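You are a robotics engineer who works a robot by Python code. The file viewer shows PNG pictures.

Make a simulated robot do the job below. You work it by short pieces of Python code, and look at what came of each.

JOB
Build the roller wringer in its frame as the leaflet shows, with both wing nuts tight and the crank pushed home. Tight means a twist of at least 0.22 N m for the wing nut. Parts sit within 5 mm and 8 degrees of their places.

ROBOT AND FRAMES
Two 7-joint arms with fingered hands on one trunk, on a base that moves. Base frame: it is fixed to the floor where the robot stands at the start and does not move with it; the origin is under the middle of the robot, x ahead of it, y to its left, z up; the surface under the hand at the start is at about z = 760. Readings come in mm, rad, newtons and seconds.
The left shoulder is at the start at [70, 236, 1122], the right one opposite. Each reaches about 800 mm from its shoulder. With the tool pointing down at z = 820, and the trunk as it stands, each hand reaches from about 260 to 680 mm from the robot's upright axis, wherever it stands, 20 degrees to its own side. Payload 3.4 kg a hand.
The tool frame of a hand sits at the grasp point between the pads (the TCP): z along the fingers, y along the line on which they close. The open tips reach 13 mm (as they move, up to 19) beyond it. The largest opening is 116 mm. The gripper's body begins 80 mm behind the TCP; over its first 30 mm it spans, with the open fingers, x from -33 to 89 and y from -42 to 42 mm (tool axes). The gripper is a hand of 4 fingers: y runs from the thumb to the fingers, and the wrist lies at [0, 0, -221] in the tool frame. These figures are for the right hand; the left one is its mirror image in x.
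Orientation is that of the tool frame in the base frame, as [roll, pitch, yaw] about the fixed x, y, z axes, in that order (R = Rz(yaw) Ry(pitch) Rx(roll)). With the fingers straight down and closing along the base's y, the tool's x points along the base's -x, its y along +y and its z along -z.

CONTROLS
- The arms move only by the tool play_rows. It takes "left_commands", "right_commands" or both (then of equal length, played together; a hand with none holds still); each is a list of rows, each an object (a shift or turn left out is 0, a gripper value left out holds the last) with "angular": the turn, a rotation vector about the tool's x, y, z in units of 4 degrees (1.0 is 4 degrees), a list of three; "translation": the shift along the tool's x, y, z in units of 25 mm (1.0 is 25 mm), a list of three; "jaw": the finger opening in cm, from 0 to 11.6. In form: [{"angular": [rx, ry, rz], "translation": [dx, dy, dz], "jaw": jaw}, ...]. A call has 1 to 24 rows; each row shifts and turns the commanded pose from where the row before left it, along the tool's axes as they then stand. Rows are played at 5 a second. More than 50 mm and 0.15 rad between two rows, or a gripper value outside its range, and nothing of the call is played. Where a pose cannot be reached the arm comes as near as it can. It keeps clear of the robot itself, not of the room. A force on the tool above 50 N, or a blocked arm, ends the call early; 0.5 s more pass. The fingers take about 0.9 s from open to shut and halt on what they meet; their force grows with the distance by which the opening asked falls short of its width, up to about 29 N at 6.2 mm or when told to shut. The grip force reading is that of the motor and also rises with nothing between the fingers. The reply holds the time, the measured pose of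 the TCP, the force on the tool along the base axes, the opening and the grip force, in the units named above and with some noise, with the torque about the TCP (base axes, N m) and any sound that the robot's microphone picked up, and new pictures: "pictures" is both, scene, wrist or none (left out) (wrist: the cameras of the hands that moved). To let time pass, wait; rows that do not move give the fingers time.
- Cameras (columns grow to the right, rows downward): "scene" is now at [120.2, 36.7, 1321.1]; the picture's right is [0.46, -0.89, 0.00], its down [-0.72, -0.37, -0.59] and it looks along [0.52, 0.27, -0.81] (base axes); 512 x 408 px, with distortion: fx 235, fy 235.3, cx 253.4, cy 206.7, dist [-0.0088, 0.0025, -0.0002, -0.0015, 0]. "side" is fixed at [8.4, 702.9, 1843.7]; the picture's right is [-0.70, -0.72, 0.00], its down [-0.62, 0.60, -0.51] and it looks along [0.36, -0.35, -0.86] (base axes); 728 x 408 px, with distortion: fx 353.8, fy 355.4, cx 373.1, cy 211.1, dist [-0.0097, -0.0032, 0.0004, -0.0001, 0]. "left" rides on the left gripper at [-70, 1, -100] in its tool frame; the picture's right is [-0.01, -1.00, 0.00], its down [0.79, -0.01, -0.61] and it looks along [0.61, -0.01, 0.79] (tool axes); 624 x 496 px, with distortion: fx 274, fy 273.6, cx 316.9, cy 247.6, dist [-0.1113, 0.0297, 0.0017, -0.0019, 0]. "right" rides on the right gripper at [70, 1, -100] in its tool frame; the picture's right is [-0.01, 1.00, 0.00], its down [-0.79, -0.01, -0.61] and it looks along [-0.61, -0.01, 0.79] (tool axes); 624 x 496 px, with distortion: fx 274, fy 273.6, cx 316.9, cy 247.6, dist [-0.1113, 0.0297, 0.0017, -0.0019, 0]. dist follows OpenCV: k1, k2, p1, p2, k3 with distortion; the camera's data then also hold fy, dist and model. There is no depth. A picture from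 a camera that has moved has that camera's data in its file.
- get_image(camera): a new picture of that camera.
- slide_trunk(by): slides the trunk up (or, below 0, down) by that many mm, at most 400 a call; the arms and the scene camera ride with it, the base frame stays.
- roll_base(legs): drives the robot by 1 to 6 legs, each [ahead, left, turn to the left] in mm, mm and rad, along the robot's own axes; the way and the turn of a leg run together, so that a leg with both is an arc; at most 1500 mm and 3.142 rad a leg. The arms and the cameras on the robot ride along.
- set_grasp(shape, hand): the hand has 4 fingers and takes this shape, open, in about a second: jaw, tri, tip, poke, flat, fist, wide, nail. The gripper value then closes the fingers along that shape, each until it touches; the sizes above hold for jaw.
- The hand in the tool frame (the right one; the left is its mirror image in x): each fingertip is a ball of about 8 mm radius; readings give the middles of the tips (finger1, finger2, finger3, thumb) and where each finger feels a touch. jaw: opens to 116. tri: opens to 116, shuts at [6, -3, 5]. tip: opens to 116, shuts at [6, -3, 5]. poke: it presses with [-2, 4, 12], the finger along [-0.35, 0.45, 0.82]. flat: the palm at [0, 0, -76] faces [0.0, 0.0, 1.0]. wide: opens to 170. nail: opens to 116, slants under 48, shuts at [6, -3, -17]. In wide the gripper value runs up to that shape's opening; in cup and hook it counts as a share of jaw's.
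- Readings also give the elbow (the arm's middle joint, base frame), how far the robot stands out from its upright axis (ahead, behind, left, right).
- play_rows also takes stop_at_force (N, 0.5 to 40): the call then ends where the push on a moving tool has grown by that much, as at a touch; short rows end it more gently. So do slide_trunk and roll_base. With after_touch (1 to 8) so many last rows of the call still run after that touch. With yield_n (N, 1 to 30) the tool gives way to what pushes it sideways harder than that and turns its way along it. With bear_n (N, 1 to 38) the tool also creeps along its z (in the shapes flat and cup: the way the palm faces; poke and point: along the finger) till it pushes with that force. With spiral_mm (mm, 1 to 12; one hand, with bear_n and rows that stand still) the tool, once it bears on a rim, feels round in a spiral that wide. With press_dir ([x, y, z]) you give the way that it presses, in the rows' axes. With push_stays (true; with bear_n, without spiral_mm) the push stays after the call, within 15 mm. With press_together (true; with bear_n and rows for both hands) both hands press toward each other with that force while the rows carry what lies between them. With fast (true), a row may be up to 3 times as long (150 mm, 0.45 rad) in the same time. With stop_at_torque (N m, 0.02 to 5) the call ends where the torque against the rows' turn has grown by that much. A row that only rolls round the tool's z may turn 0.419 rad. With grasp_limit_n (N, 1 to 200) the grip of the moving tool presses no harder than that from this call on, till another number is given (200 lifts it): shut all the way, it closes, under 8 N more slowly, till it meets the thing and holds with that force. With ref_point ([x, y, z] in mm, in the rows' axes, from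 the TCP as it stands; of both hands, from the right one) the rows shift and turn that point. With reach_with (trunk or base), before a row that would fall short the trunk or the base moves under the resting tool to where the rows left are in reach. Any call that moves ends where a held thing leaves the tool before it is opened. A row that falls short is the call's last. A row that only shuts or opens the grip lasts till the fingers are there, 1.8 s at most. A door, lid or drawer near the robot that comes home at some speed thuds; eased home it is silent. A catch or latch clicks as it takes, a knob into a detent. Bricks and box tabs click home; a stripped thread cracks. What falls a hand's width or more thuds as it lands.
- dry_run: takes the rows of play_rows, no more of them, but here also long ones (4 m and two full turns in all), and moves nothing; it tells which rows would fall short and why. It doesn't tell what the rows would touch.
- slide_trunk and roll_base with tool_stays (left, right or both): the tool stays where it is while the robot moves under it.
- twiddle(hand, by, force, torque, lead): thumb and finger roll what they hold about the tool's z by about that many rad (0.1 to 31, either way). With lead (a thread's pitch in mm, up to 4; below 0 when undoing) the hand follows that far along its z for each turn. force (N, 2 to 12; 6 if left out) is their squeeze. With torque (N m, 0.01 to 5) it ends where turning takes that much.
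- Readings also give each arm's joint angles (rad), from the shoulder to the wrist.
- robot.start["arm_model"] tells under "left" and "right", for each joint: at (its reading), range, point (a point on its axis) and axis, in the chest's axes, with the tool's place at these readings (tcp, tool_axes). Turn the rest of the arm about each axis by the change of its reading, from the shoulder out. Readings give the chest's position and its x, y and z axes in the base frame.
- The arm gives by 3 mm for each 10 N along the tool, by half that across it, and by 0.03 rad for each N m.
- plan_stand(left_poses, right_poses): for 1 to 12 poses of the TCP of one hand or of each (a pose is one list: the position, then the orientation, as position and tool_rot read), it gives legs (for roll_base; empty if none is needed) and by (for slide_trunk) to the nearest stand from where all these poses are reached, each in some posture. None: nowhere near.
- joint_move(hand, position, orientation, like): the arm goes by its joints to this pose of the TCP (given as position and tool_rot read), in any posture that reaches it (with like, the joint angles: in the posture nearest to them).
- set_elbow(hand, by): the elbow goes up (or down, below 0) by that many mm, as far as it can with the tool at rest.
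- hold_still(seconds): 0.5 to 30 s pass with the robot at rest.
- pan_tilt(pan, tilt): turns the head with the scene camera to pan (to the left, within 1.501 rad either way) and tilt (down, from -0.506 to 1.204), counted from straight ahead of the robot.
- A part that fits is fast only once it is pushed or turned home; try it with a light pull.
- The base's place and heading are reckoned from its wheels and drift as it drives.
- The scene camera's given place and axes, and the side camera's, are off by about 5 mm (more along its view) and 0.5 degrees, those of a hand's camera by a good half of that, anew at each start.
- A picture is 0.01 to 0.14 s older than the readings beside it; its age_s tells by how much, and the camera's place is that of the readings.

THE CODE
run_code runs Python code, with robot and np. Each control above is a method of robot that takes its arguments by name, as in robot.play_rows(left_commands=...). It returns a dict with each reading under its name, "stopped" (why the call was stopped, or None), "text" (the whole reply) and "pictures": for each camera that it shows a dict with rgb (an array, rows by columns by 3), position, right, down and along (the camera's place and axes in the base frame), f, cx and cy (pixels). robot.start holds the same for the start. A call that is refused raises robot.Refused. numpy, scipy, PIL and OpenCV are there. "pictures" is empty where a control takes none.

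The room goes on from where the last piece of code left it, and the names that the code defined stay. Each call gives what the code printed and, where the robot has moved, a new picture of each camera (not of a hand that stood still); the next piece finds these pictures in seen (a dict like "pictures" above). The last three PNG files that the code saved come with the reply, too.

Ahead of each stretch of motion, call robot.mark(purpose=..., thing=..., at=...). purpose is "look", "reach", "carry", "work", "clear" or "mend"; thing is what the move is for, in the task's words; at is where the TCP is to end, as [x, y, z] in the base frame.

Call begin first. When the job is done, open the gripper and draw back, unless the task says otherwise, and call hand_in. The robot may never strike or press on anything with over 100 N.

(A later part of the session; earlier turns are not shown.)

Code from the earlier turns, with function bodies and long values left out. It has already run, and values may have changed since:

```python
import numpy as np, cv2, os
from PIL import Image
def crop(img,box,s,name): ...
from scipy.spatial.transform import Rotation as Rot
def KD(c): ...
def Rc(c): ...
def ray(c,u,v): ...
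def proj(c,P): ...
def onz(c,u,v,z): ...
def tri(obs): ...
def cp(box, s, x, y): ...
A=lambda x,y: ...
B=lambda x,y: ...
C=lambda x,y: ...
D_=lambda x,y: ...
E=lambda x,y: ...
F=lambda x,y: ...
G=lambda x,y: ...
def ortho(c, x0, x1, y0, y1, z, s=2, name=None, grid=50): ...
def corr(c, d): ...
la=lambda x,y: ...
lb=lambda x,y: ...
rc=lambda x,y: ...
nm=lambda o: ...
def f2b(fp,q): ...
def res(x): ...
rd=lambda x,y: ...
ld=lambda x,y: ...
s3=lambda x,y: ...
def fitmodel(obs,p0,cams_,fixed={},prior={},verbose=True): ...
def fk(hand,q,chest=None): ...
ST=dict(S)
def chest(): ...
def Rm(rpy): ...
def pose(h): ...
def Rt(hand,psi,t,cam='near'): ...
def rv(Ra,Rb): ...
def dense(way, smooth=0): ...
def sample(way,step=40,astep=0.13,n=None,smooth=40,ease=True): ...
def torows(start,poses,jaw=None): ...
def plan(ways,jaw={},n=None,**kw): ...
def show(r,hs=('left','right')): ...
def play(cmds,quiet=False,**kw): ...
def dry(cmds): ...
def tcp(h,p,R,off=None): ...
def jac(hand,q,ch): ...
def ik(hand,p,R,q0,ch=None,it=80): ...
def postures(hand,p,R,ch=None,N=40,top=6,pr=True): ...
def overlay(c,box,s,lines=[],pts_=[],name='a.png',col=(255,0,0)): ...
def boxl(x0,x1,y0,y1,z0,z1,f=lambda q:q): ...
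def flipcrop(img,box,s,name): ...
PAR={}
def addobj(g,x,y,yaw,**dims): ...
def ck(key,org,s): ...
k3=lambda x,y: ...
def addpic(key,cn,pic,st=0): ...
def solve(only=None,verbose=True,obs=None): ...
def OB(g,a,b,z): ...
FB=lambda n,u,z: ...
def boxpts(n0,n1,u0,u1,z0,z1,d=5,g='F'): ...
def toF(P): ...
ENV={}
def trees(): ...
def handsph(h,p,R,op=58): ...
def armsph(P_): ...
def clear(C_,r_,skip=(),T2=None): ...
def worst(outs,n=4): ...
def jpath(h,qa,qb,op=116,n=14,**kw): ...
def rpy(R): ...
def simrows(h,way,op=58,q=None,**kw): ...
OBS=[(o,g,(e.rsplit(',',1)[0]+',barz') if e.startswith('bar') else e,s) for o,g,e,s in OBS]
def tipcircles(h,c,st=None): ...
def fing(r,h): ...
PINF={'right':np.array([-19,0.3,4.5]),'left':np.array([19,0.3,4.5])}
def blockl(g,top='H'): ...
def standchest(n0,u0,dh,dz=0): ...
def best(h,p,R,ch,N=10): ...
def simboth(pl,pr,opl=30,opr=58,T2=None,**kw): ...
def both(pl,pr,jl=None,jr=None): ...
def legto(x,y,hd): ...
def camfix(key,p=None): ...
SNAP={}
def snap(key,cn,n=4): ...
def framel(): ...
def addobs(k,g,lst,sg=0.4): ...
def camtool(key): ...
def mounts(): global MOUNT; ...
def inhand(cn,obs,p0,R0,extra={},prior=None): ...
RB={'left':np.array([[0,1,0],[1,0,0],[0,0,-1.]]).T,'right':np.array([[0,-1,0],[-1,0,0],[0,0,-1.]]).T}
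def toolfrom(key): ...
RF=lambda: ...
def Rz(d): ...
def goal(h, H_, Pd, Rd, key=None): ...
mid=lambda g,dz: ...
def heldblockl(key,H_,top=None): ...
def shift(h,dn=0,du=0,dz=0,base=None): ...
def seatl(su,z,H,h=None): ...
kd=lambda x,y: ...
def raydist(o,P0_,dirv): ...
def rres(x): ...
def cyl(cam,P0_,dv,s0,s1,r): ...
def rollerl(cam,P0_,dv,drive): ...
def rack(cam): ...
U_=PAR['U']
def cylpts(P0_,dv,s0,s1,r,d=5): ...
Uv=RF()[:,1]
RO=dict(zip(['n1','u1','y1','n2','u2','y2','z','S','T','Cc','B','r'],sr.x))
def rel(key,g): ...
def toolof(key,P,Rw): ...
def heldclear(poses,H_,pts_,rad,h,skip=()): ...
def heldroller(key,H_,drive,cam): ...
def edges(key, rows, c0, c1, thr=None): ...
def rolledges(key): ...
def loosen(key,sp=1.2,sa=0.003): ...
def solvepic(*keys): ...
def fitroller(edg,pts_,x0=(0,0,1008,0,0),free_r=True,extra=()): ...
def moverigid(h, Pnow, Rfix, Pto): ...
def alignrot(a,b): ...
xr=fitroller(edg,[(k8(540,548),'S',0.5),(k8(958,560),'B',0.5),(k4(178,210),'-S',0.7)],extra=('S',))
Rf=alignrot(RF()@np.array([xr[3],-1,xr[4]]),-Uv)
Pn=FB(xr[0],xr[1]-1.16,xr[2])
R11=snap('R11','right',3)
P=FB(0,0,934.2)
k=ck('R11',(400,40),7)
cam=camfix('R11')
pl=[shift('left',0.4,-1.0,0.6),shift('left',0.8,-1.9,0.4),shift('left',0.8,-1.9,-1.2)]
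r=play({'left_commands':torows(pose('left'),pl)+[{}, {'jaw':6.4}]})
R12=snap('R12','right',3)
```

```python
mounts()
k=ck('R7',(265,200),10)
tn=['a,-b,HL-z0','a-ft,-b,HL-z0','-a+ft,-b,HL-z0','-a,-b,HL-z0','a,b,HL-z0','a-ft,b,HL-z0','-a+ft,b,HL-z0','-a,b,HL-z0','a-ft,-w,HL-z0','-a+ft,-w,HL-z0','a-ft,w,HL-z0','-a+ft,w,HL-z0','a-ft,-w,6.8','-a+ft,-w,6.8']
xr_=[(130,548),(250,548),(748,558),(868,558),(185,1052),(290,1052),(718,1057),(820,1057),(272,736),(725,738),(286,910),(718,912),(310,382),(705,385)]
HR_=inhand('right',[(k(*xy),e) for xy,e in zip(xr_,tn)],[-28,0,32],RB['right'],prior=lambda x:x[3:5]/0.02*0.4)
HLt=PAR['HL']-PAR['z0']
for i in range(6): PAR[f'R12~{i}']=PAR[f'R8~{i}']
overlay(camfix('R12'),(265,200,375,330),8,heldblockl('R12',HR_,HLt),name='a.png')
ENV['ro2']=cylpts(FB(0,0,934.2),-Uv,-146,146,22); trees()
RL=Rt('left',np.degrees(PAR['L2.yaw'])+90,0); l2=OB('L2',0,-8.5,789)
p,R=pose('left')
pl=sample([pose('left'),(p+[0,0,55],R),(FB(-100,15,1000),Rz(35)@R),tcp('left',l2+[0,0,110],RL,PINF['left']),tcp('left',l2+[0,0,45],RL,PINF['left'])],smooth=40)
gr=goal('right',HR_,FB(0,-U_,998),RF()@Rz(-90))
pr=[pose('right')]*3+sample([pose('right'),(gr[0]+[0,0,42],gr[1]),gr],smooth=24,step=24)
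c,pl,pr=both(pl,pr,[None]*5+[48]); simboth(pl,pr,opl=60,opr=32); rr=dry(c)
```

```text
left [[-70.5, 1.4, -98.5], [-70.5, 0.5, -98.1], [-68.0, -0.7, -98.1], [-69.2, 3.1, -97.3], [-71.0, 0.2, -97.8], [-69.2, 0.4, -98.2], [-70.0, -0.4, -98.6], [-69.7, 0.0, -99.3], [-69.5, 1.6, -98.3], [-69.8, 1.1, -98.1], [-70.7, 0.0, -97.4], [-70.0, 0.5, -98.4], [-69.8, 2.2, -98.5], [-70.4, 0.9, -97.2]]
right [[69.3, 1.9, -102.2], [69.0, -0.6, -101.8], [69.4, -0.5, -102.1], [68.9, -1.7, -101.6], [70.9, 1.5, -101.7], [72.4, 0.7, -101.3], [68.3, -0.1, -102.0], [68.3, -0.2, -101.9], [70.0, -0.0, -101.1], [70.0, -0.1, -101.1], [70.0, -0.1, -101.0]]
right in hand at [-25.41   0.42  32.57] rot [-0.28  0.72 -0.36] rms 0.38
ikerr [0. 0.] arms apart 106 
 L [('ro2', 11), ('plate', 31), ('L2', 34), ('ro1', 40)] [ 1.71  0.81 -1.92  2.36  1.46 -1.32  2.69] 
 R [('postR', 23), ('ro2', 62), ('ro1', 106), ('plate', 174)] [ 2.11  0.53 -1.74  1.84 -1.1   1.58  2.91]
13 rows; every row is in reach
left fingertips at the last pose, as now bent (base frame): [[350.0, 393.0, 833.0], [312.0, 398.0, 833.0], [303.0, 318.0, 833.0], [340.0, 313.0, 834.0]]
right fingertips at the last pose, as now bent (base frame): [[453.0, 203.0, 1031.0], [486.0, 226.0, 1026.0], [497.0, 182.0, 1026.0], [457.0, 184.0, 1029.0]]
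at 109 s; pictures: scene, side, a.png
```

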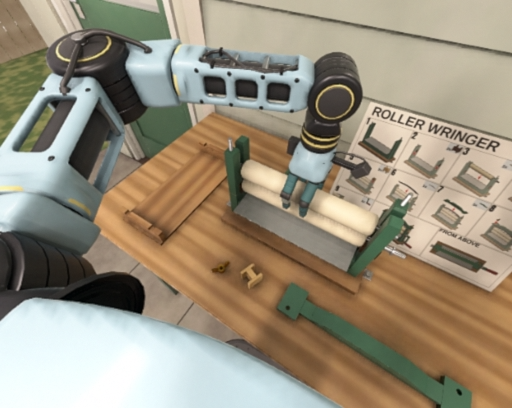

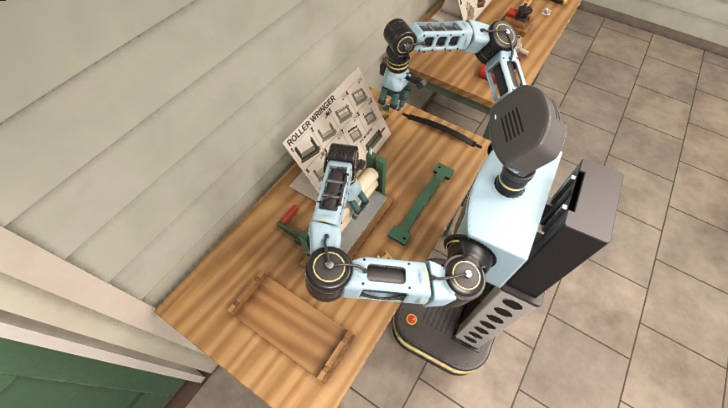

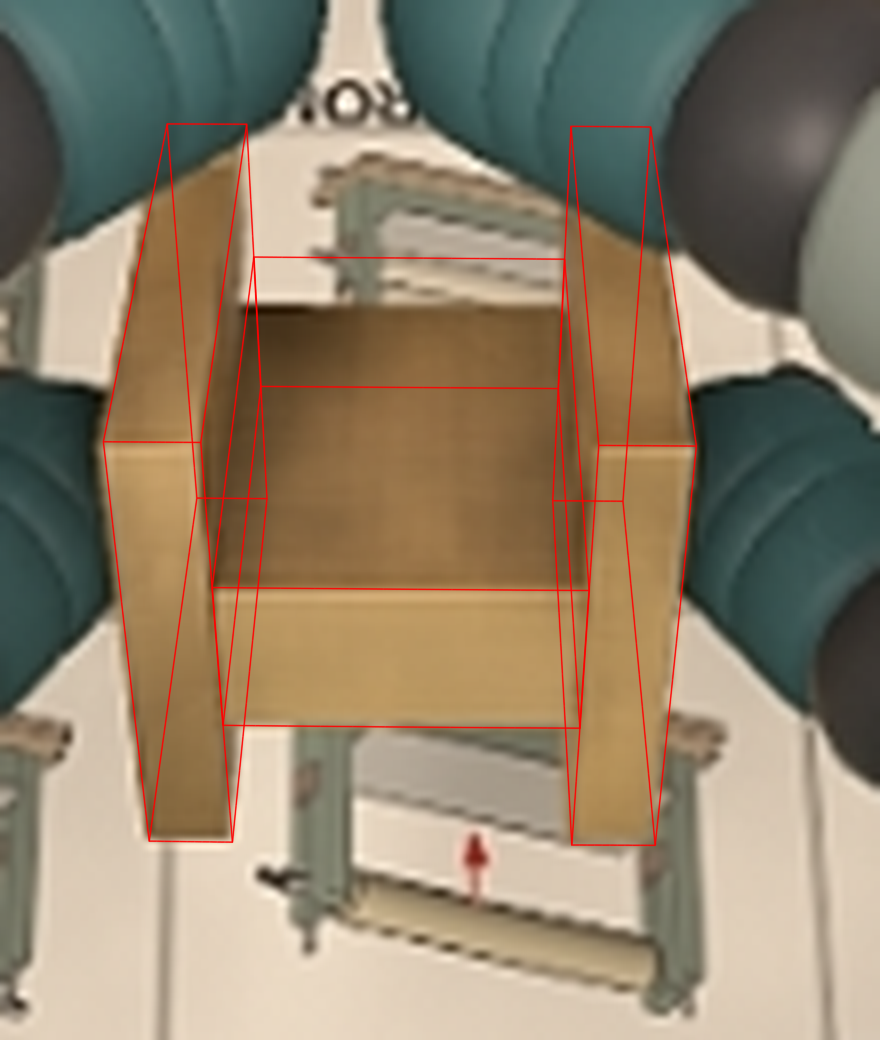

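```python
robot.mark(purpose='carry',thing='light bearing block to the right post, while the left hand reaches for the other',at=gr[0].round().tolist())
r=play(c)
Lp15=snap('Lp15','left',3); R13=snap('R13','right',3)
overlay(camfix('Lp15'),(245,130,395,290),8,blockl('L2','HL'),name='a.png')
overlay(camfix('R13'),(255,150,385,320),8,framel()+heldblockl('R13',HR_,HLt),name='b.png')
p,R=toolfrom('R13'); print('   block bottom in frame',toF(p+R@HR_[0]),'axes',Rot.from_matrix(RF().T@R@HR_[1]).as_euler('xyz',degrees=True))
dry({'right_commands':torows(pose('right'),[shift('right',0,0,-z) for z in np.linspace(8,64,8)])});
```

```text
t 112.6 stopped: None
left p [326.9, 356.1, 838.5] rpy [180.   -0.1 172.7] F [-0.1, -0.6, -0.9] M [-0.01, 0.01, 0.01] open 46.7 g 0.0
   q [1.703, 0.803, -1.922, 2.367, 1.45, -1.328, 2.695] elbow [205.8, 623.4, 1137.0]
right p [470.7, 201.6, 1032.3] rpy [-179.5    0.2 -166.6] F [0.9, 0.3, -0.5] M [0.01, -0.01, -0.03] open 26.1 g 11.8
   q [2.096, 0.541, -1.719, 1.857, -1.115, 1.58, 2.929] elbow [447.0, -101.3, 1237.7]
  > right_touch: [-, [-18.7, 16.9, 4.0], [-19.1, -18.3, 3.7], -]
  > left joints allow a turn about the tool's z of: [5.585, -0.349]
  > right joints allow a turn about the tool's z of: [0.698, -5.934]
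   block bottom in frame [  -1.65 -164.28  998.53] axes [ -0.09   0.07 -90.02]
8 rows; every row is in reach
right fingertips at the last pose, as now bent (base frame): [[453.0, 203.0, 967.0], [487.0, 226.0, 962.0], [497.0, 182.0, 962.0], [457.0, 184.0, 965.0]]
at 114 s; pictures: scene, right, left, side, a.png, b.png
```

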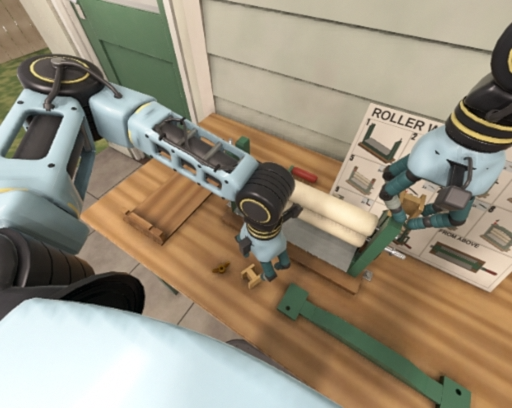

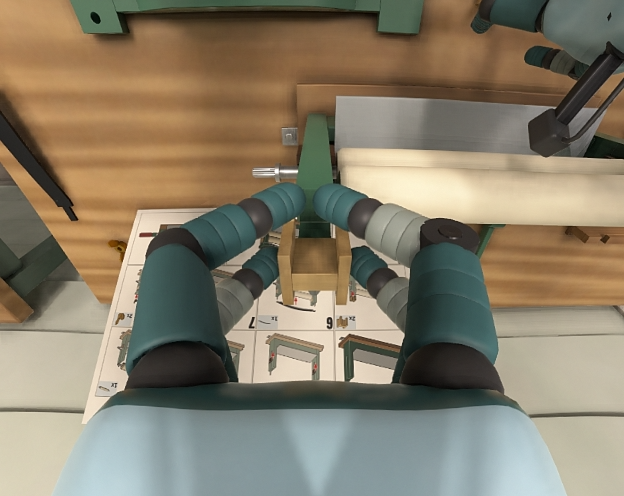

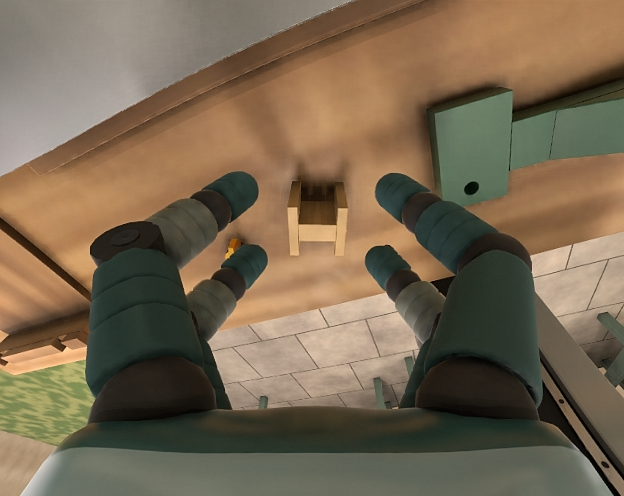

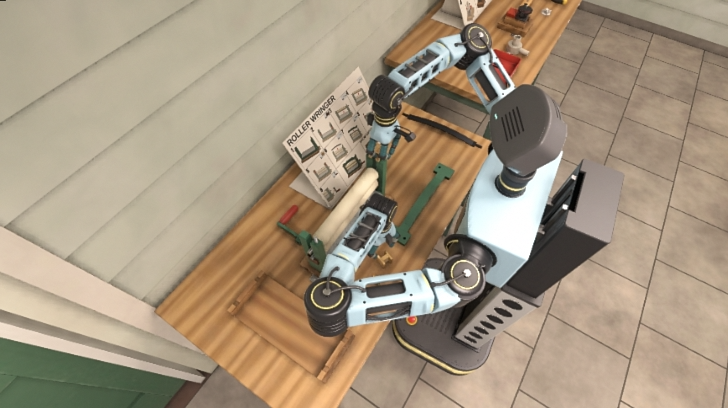

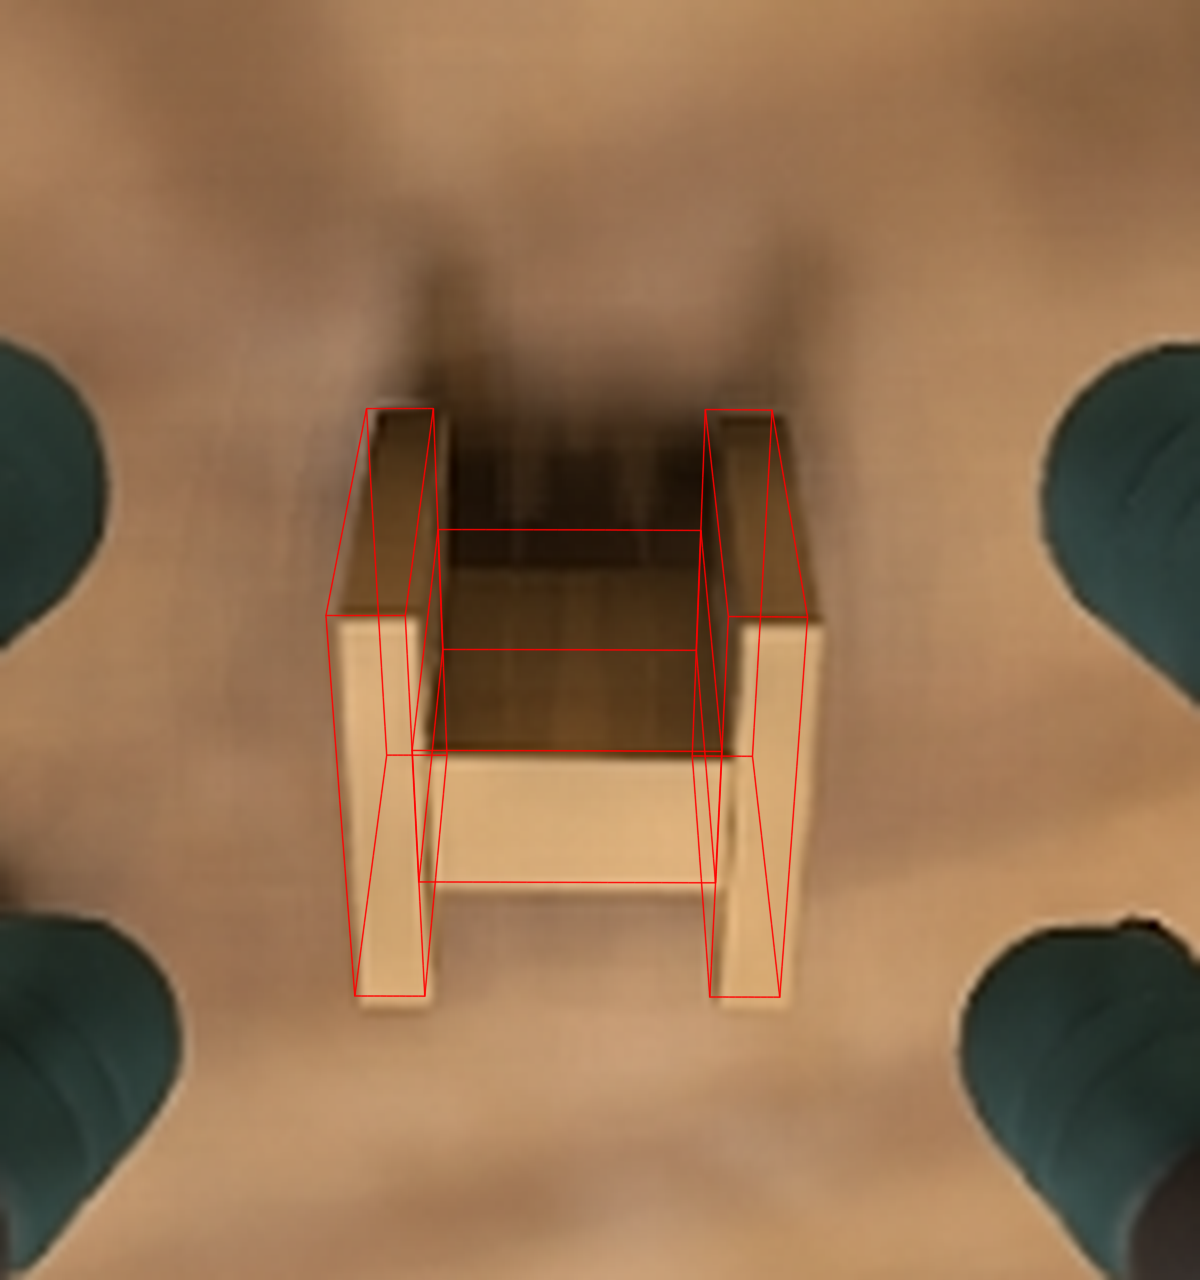

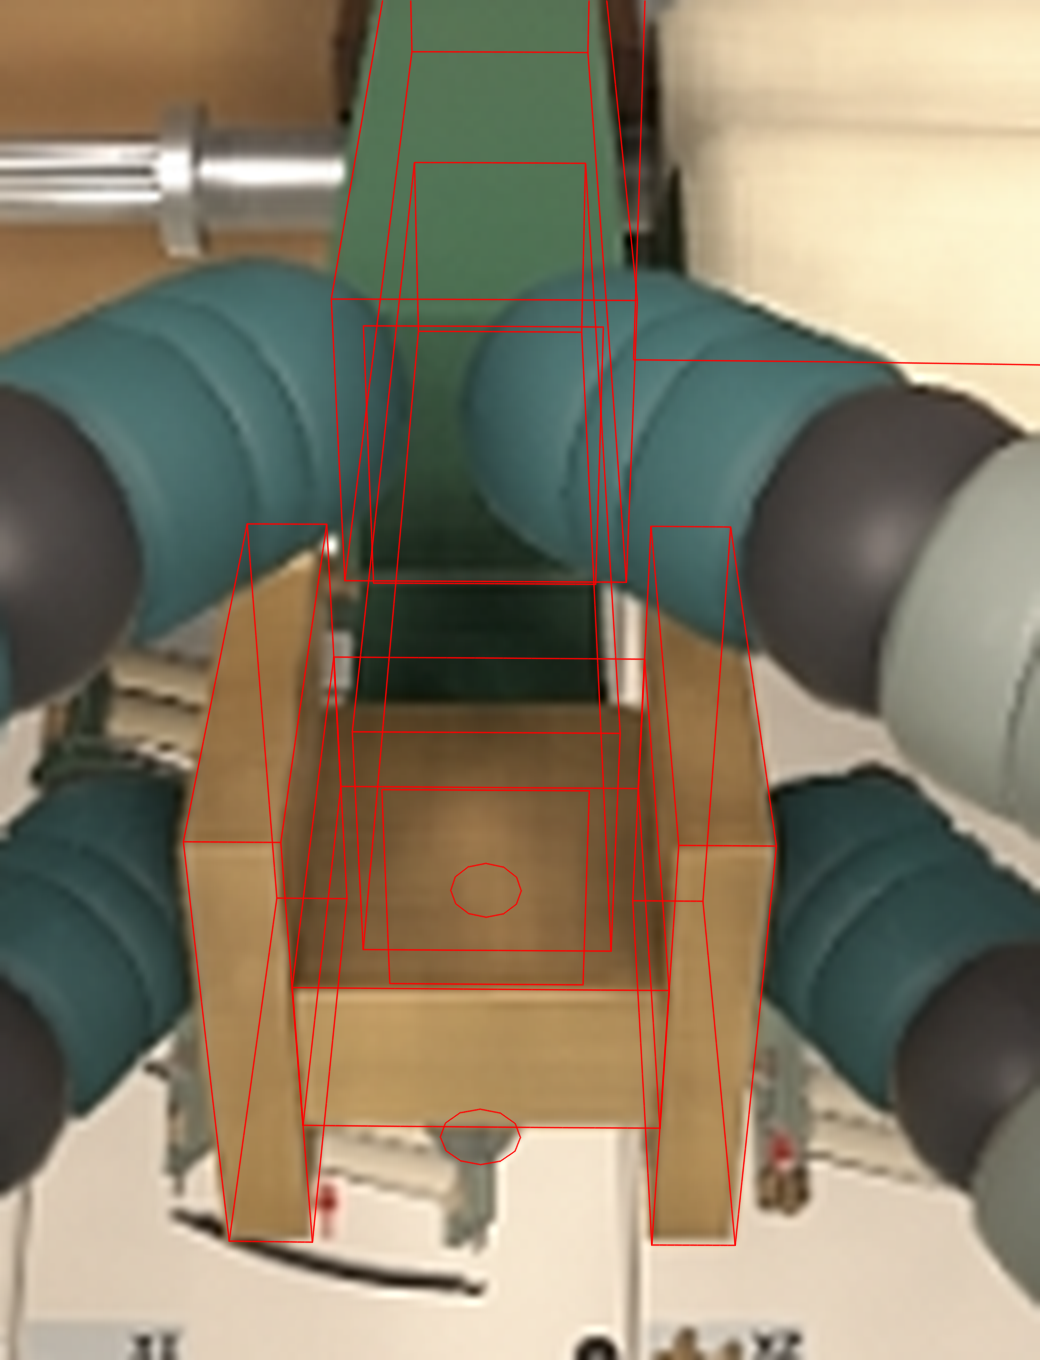

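```python
gl=rel('Lp15',tcp('left',OB('L2',-0.9,0.6-8.5,788.5),RL,PINF['left']))
pl=sample([pose('left'),gl],n=6,ease=False)
pr=[shift('right',0.95,-0.97,-2.5)]+[shift('right',0.95,-0.97,-z) for z in np.linspace(9,65,7)]
c,_,_=both(pl,pr)
robot.mark(purpose='carry',thing='light bearing block down the right slot',at=pr[-1][0].round().tolist())
r=play(c,stop_at_force=4)
R14=snap('R14','right',2); p,R=toolfrom('R14'); print('   block bottom in frame',toF(p+R@HR_[0])); print(pose('left')[0]-gl[0])
```

```text
t 116.7 stopped: stopped in row 6 (right hand): the force on the tool changed by as much as was asked; the commanded pose now lies on the row's line, as far along as the tool got
left p [325.7, 355.6, 802.5] rpy [-179.9   -0.1  173.2] F [-0.2, 0.4, 0.3] M [-0.01, -0.01, 0.02] open 46.7 g 0.1
   q [1.616, 0.775, -1.976, 2.323, 1.333, -1.279, 2.717] elbow [211.9, 623.6, 1117.4]
right p [473.7, 200.7, 994.4] rpy [-179.4    0.  -166.4] F [-4.3, -0.2, -3.0] M [0.02, 0.05, 0.04] open 26.1 g 11.6
   q [2.039, 0.553, -1.763, 1.899, -1.182, 1.515, 2.939] elbow [455.6, -104.8, 1225.4]
  > right_touch: [-, [-19.4, 16.9, 3.7], [-18.6, -17.5, 4.0], -]
  > left joints allow a turn about the tool's z of: [5.76, -0.349]
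  > right joints allow a turn about the tool's z of: [0.524, -5.934]
  > stopped in row 6 (right hand): the force on the tool changed by as much as was asked; the commanded pose now lies on the row's line, as far along as the tool got
   block bottom in frame [   1.96 -165.63  963.  ]
[-0.96  0.07 10.44]
at 117 s; pictures: scene, right, left, side
```

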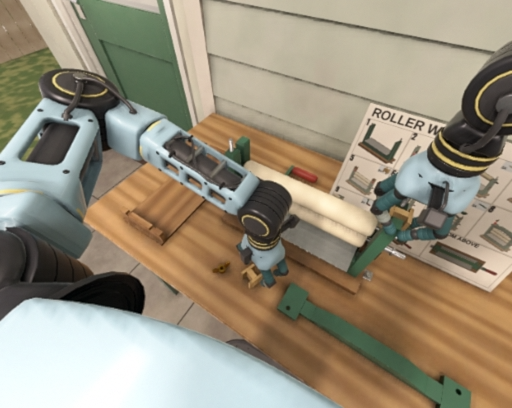

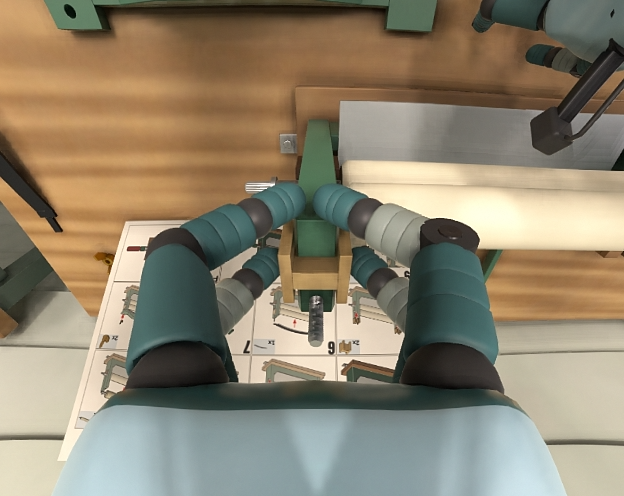

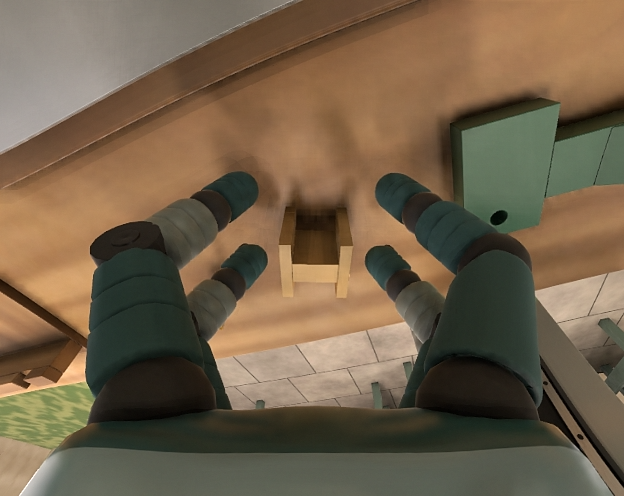

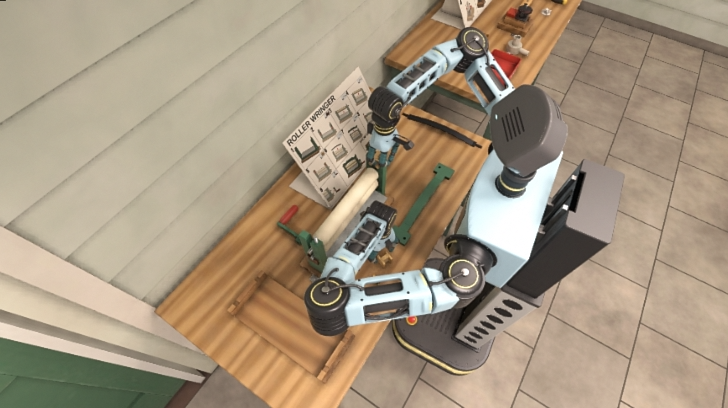

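```python
pl=sample([pose('left'),gl],n=3,ease=False)
pr=[shift('right',-2.2,0.2,-0.5)]+[shift('right',-2.2,0.2,-z) for z in np.linspace(6,30,4)]
c,_,_=both(pl,pr)
r=play(c,stop_at_force=5)
R14=snap('R14','right',2); p,R=toolfrom('R14'); print('   block bottom in frame',toF(p+R@HR_[0])); print(pose('left')[0]-gl[0])
overlay(camfix('R14'),(255,150,385,400),5,framel()+heldblockl('R14',HR_,HLt),name='b.png');
```

```text
t 121.2 stopped: stopped in row 5 (right hand): the force on the tool changed by as much as was asked; the commanded pose now lies on the row's line, as far along as the tool got
left p [327.2, 353.6, 790.3] rpy [-180.    -0.1  173.2] F [0.6, 0.0, 0.0] M [0.0, 0.02, 0.03] open 46.7 g 0.0
   q [1.59, 0.763, -1.99, 2.306, 1.302, -1.264, 2.723] elbow [213.6, 617.7, 1115.3]
right p [472.0, 198.9, 970.2] rpy [-179.5    0.3 -166.5] F [-1.3, 0.1, 1.6] M [0.07, -0.03, -0.04] open 26.2 g 11.9
   q [2.002, 0.559, -1.794, 1.934, -1.234, 1.464, 2.964] elbow [457.4, -106.0, 1215.3]
  > right_touch: [-, [-19.1, 18.0, 6.1], [-18.9, -17.6, 3.5], -]
  > left joints allow a turn about the tool's z of: [5.76, -0.349]
  > right joints allow a turn about the tool's z of: [0.0, -5.934]
  > stopped in row 5 (right hand): the force on the tool changed by as much as was asked; the commanded pose now lies on the row's line, as far along as the tool got
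   block bottom in frame [  -0.16 -164.85  938.17]
[ 0.54 -1.93 -1.76]
at 121 s; pictures: scene, right, left, side, b.png
```

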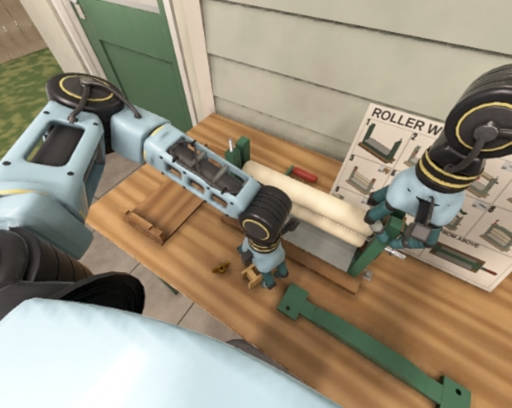

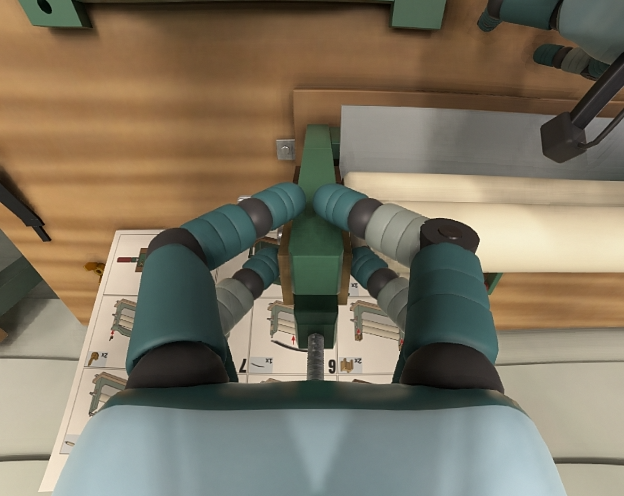

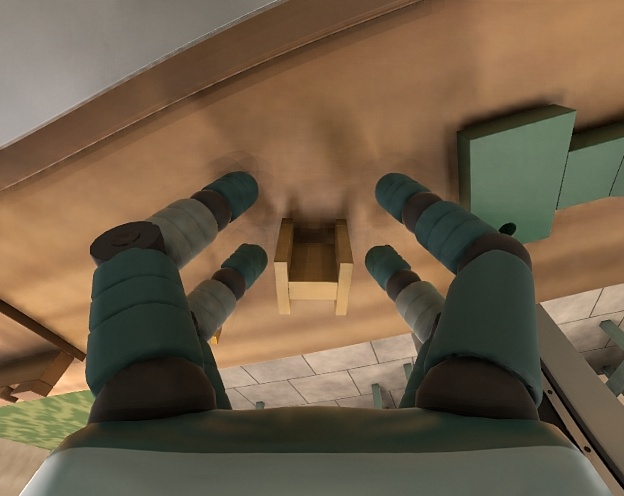

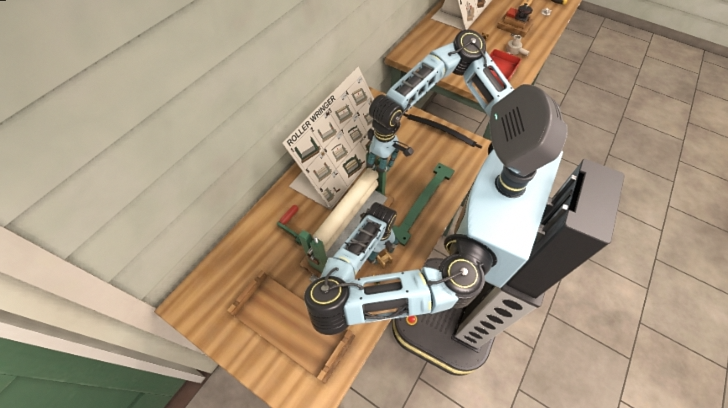

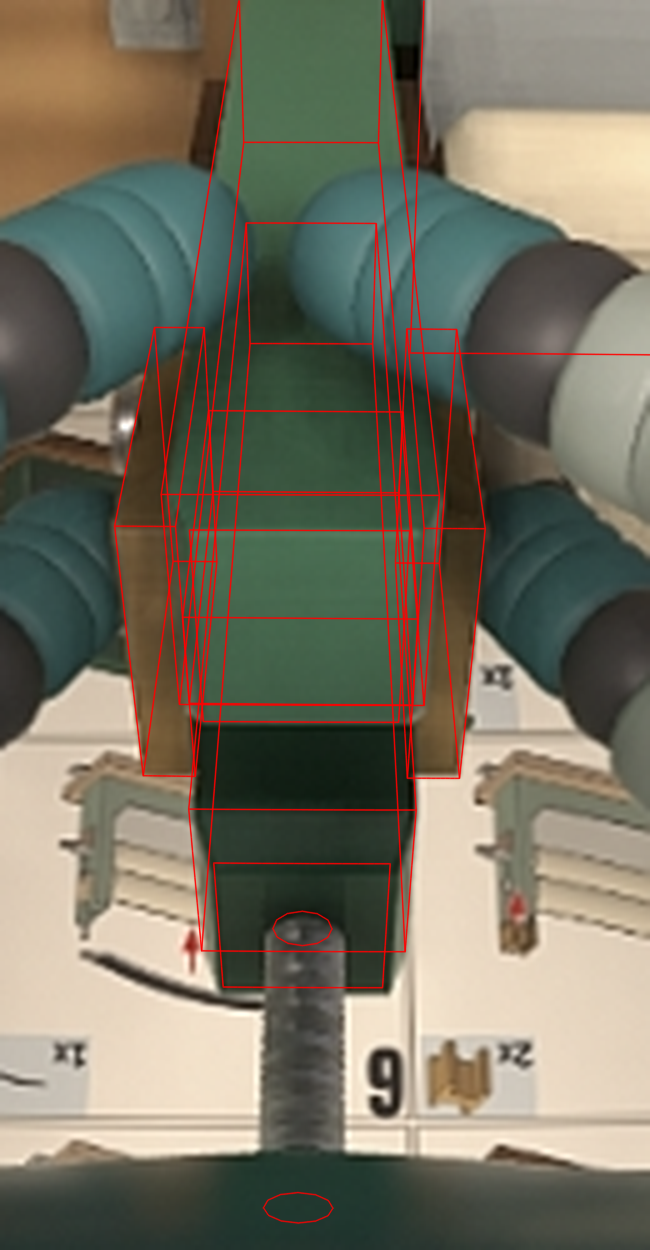

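```python
robot.mark(purpose='clear',thing='right light bearing block (the left hand grips the other)',at=shift('right',0,0,3)[0].round().tolist())
c={'left_commands':torows(pose('left'),[(gl[0]+[0,0,0.5],gl[1])])+[{},{'jaw':2.0}],'right_commands':torows(pose('right'),[shift('right',0,0,2.0)],[54])+[{},{}]}
r=play(c,grasp_limit_n=12); fing(r,'left')
R15=snap('R15','right',3); Lp16=snap('Lp16','left',3)
overlay(camfix('R15'),(255,150,385,320),7,seatl(-1,933.4,HLt),name='b.png'); crop(Lp16['rgb'],(265,200,375,330),10,'a.png')
```

```text
t 123.8 stopped: None
left p [326.8, 356.1, 792.9] rpy [-180.    -0.1  173.2] F [-0.5, -0.2, 0.0] M [-0.02, -0.02, 0.0] open 24.0 g 11.8
   q [1.595, 0.771, -1.986, 2.311, 1.307, -1.269, 2.716] elbow [213.9, 623.2, 1116.4]
right p [473.4, 198.5, 972.1] rpy [-179.5    0.3 -166.5] F [0.6, -0.1, 0.5] M [0.01, -0.01, 0.02] open 53.9 g 0.1
   q [2.005, 0.56, -1.792, 1.93, -1.23, 1.471, 2.96] elbow [457.4, -106.0, 1215.3]
  > left_mean force: [-0.07, 0.12, 0.17]
  > left_touch: [-, [19.2, 17.7, 3.9], [18.5, -17.8, 4.1], -]
  > right_mean force: [-0.16, 0.29, -0.24]
  > left joints allow a turn about the tool's z of: [5.76, -0.349]
  > right joints allow a turn about the tool's z of: [0.524, -5.934]
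123.8 open 24.0 g 11.8 [[-18.7, 5.3, -0.5], [19.2, 22.5, 4.3], [18.9, -22.7, 4.8], [-19.6, -11.0, 0.6]] [None, [19.2, 17.7, 3.9], [18.5, -17.8, 4.1], None]
at 124 s; pictures: scene, right, left, side, b.png, a.png
```

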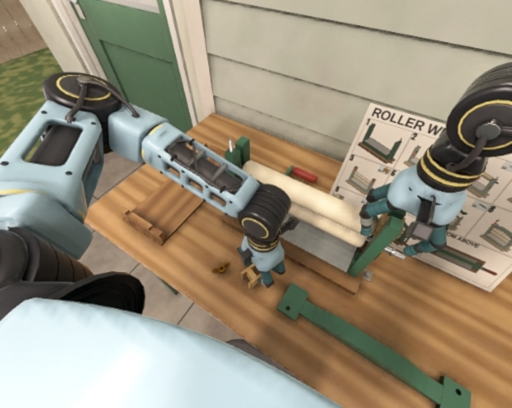

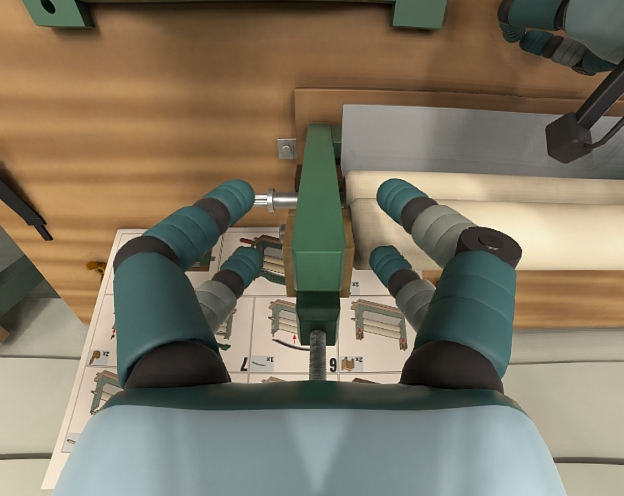

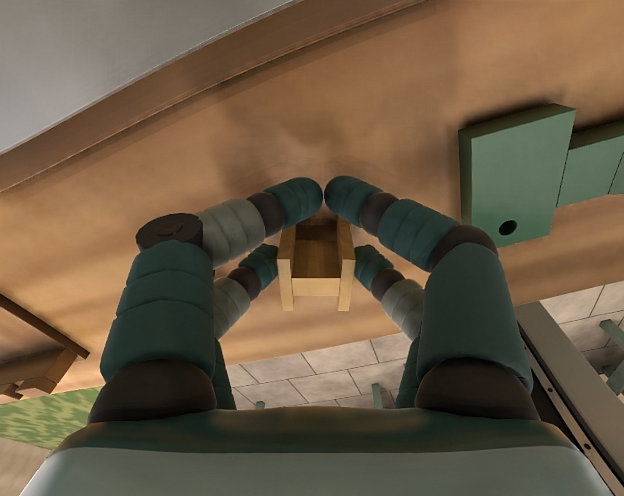

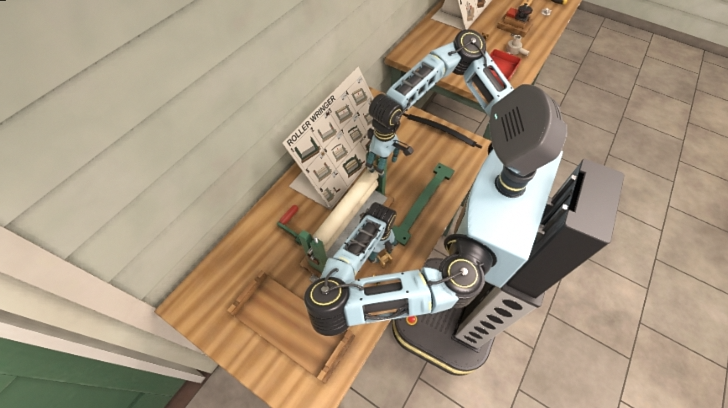

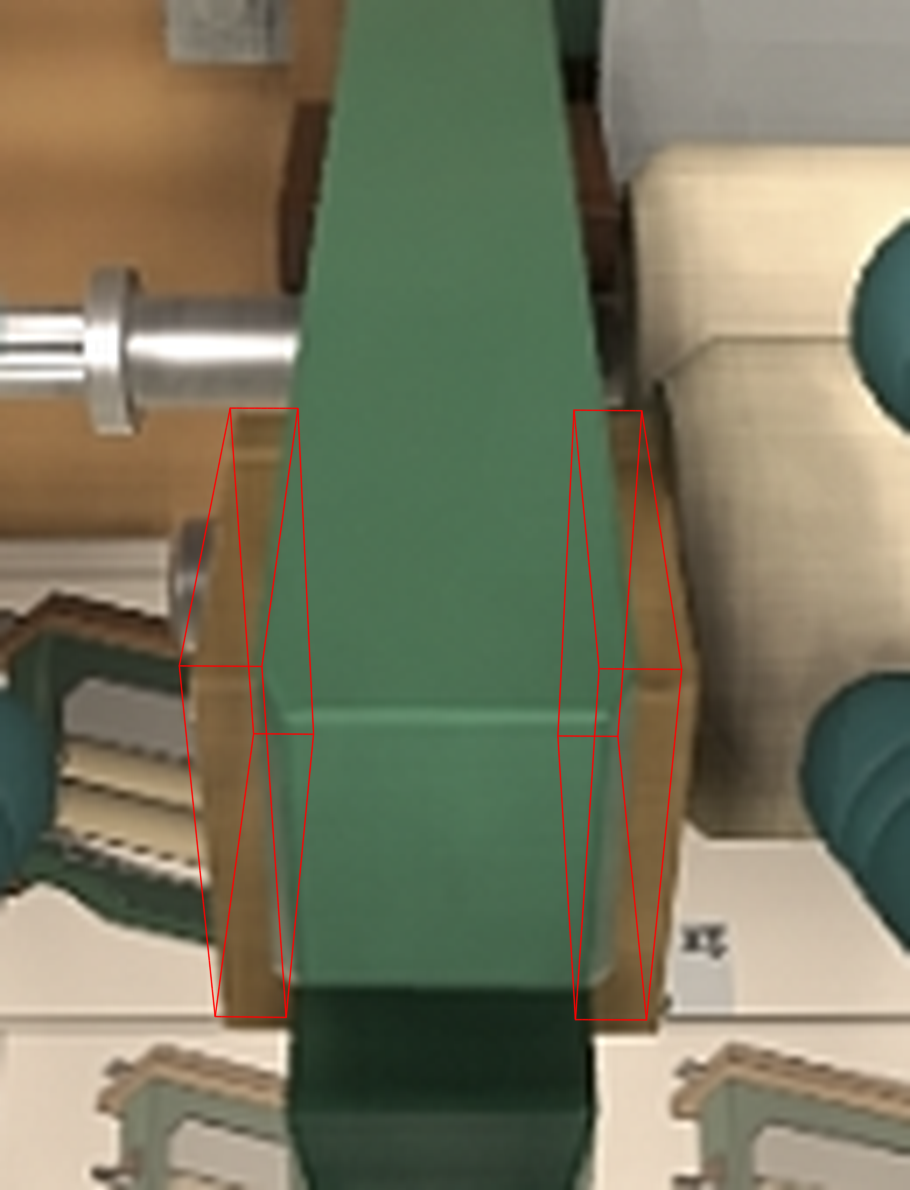

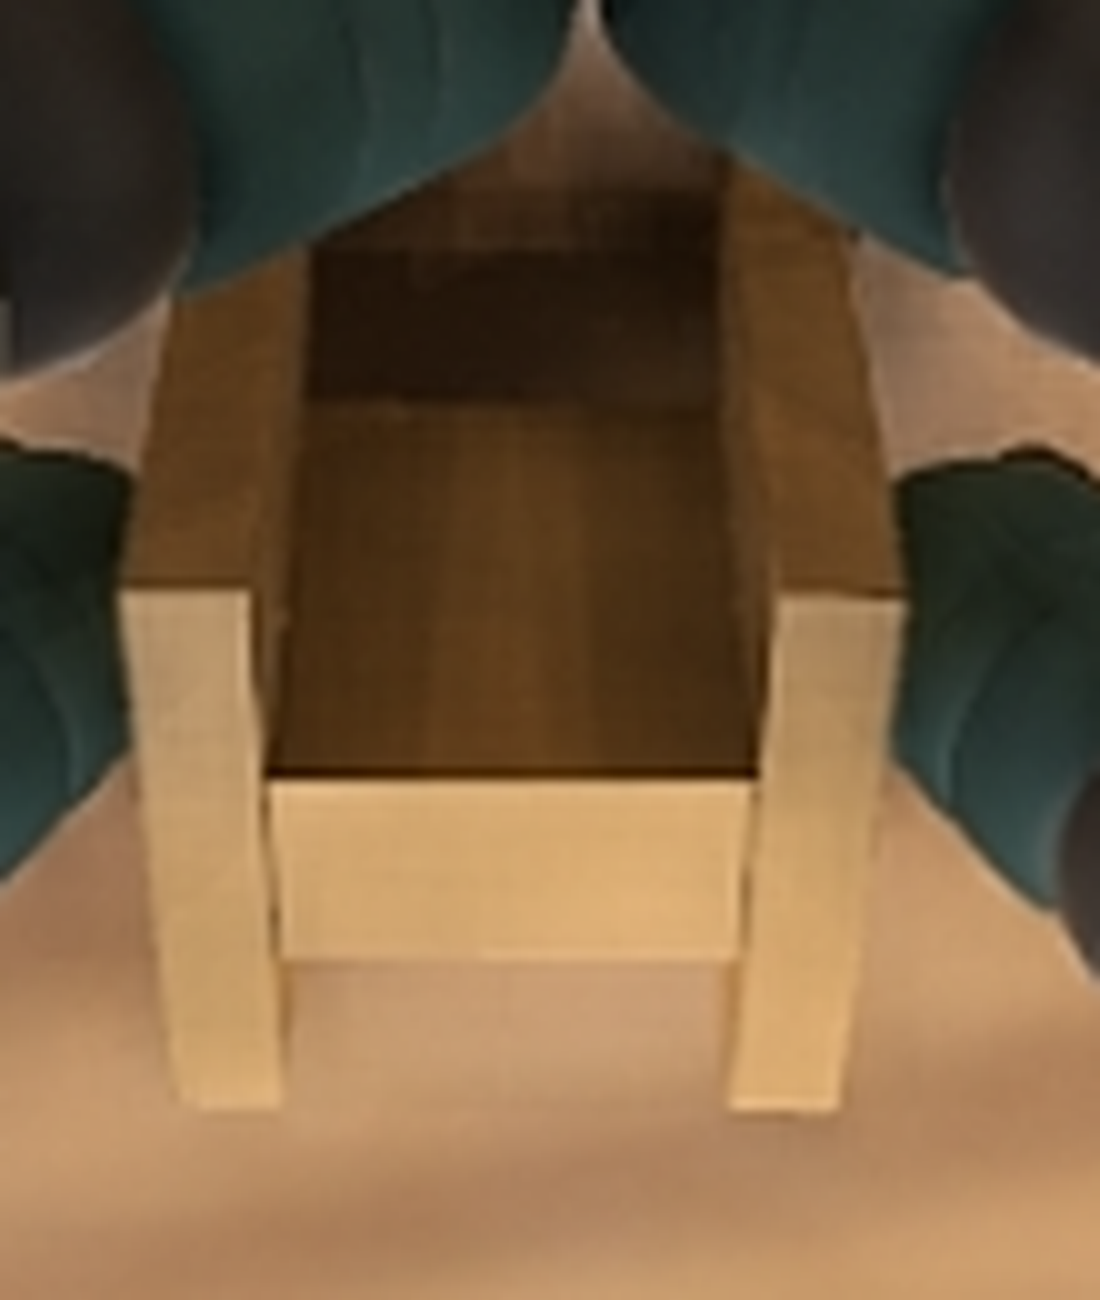

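```python
k=ck('Lp16',(265,200),10)
xl_=[(120,590),(250,591),(777,596),(907,598),(182,1108),(283,1108),(730,1110),(838,1112),(268,778),(757,778),(283,958),(742,960),(305,398),(722,403)]
HL_=inhand('left',[(k(*xy),e) for xy,e in zip(xl_,tn)],[28,0,32],RB['left'],prior=lambda x:x[3:5]/0.02*0.4)
addobj('SP',544,-216,0.262); PAR.update(Lt=180,Ls=152,wt=6,ws=14,zsp=763.5)
addobs(ck('R6',(300,40),10),'SP',[((1198,328),'-Lt,-wt,zsp'),((1177,545),'-Lt,wt,zsp'),((714,196),'-Ls,-ws,zsp'),((706,708),'-Ls,ws,zsp'),((720,348),'-Ls,-wt,zsp'),((718,565),'-Ls,wt,zsp')])
addobs(k3,'SP',[((820,665),'Lt,wt,zsp'),((900,738),'Lt,-wt,zsp'),((565,667),'Ls,ws,zsp'),((735,848),'Ls,-ws,zsp'),((897,765),'Lt,-wt,z0'),((735,878),'Ls,-ws,z0')])
addobs(ck('right',(150,0),6),'SP',[((70,135),'-Lt,-wt,zsp'),((107,120),'-Lt,wt,zsp'),((100,262),'-Ls,-ws,zsp'),((185,225),'-Ls,ws,zsp'),((532,1163),'Ls,-ws,zsp'),((590,1140),'Ls,ws,zsp'),((572,1222),'Lt,-wt,zsp'),((598,1213),'Lt,wt,zsp')],0.5)
ob_=[o for o in OBS if o[1]=='SP']; E=solve(only=['SP.','Lt','Ls','wt','ws','zsp'],obs=ob_,verbose=False); print({k:round(PAR[k],3) for k in ['SP.x','SP.y','SP.yaw','Lt','Ls','wt','ws','zsp']},E.round(1).tolist(),toF(OB('SP',0,0,0)))
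def springl(f,h=26,La=141,th=3.2,zb=0):
    Lt,Ls,wt,ws=[PAR[k] for k in('Lt','Ls','wt','ws')]; L=[]
    s=np.linspace(-La,La,21)
    for z in(zb,zb+th):
        for sg in(-1,1):
            L.append([f(np.array(q)) for q in [(-Lt,-sg*wt,z),(-Lt,sg*wt,z),(-Ls,sg*wt,z),(-Ls,sg*ws,z)]+[(x,sg*ws,z+h*(1-(x/La)**2)) for x in s]+[(Ls,sg*ws,z),(Ls,sg*wt,z),(Lt,sg*wt,z),(Lt,-sg*wt,z)]])
    return L
fS=lambda q:OB('SP',q[0],q[1],q[2]+PAR['z0'])
a=overlay(camfix('R1'),(130,0,560,75),3.3,springl(fS),name=None); b=overlay(camfix('R7'),(0,40,430,180),3.3,springl(fS),name=None); Image.fromarray(np.vstack([a,b])).save('a.png')
overlay(camfix('scene'),(390,190,460,340),8,springl(fS),name='b.png');
```

```text
left in hand at [27.23  0.05 32.59] rot [-0.29 -0.07 -0.07] rms 0.31
{'SP.x': 544.062, 'SP.y': -216.086, 'SP.yaw': 0.264, 'Lt': 179.073, 'Ls': 151.443, 'wt': 5.774, 'ws': 13.55, 'zsp': 763.725} [[0.0, -0.2], [0.1, -0.1], [0.0, 0.1], [0.2, -0.0], [-0.7, 0.3], [-0.8, 0.4], [0.2, 0.0], [0.2, 0.0], [-0.3, -0.1], [-0.3, -0.2], [0.1, 0.0], [-0.0, 0.1], [-0.3, -0.0], [-0.5, -0.1], [-0.5, -1.0], [-1.0, -0.5], [-1.3, -0.1], [-0.0, 0.7], [0.1, -0.4], [0.3, -0.1]] [ -49.68 -586.64    0.  ]
at 124 s; pictures: a.png, b.png
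```

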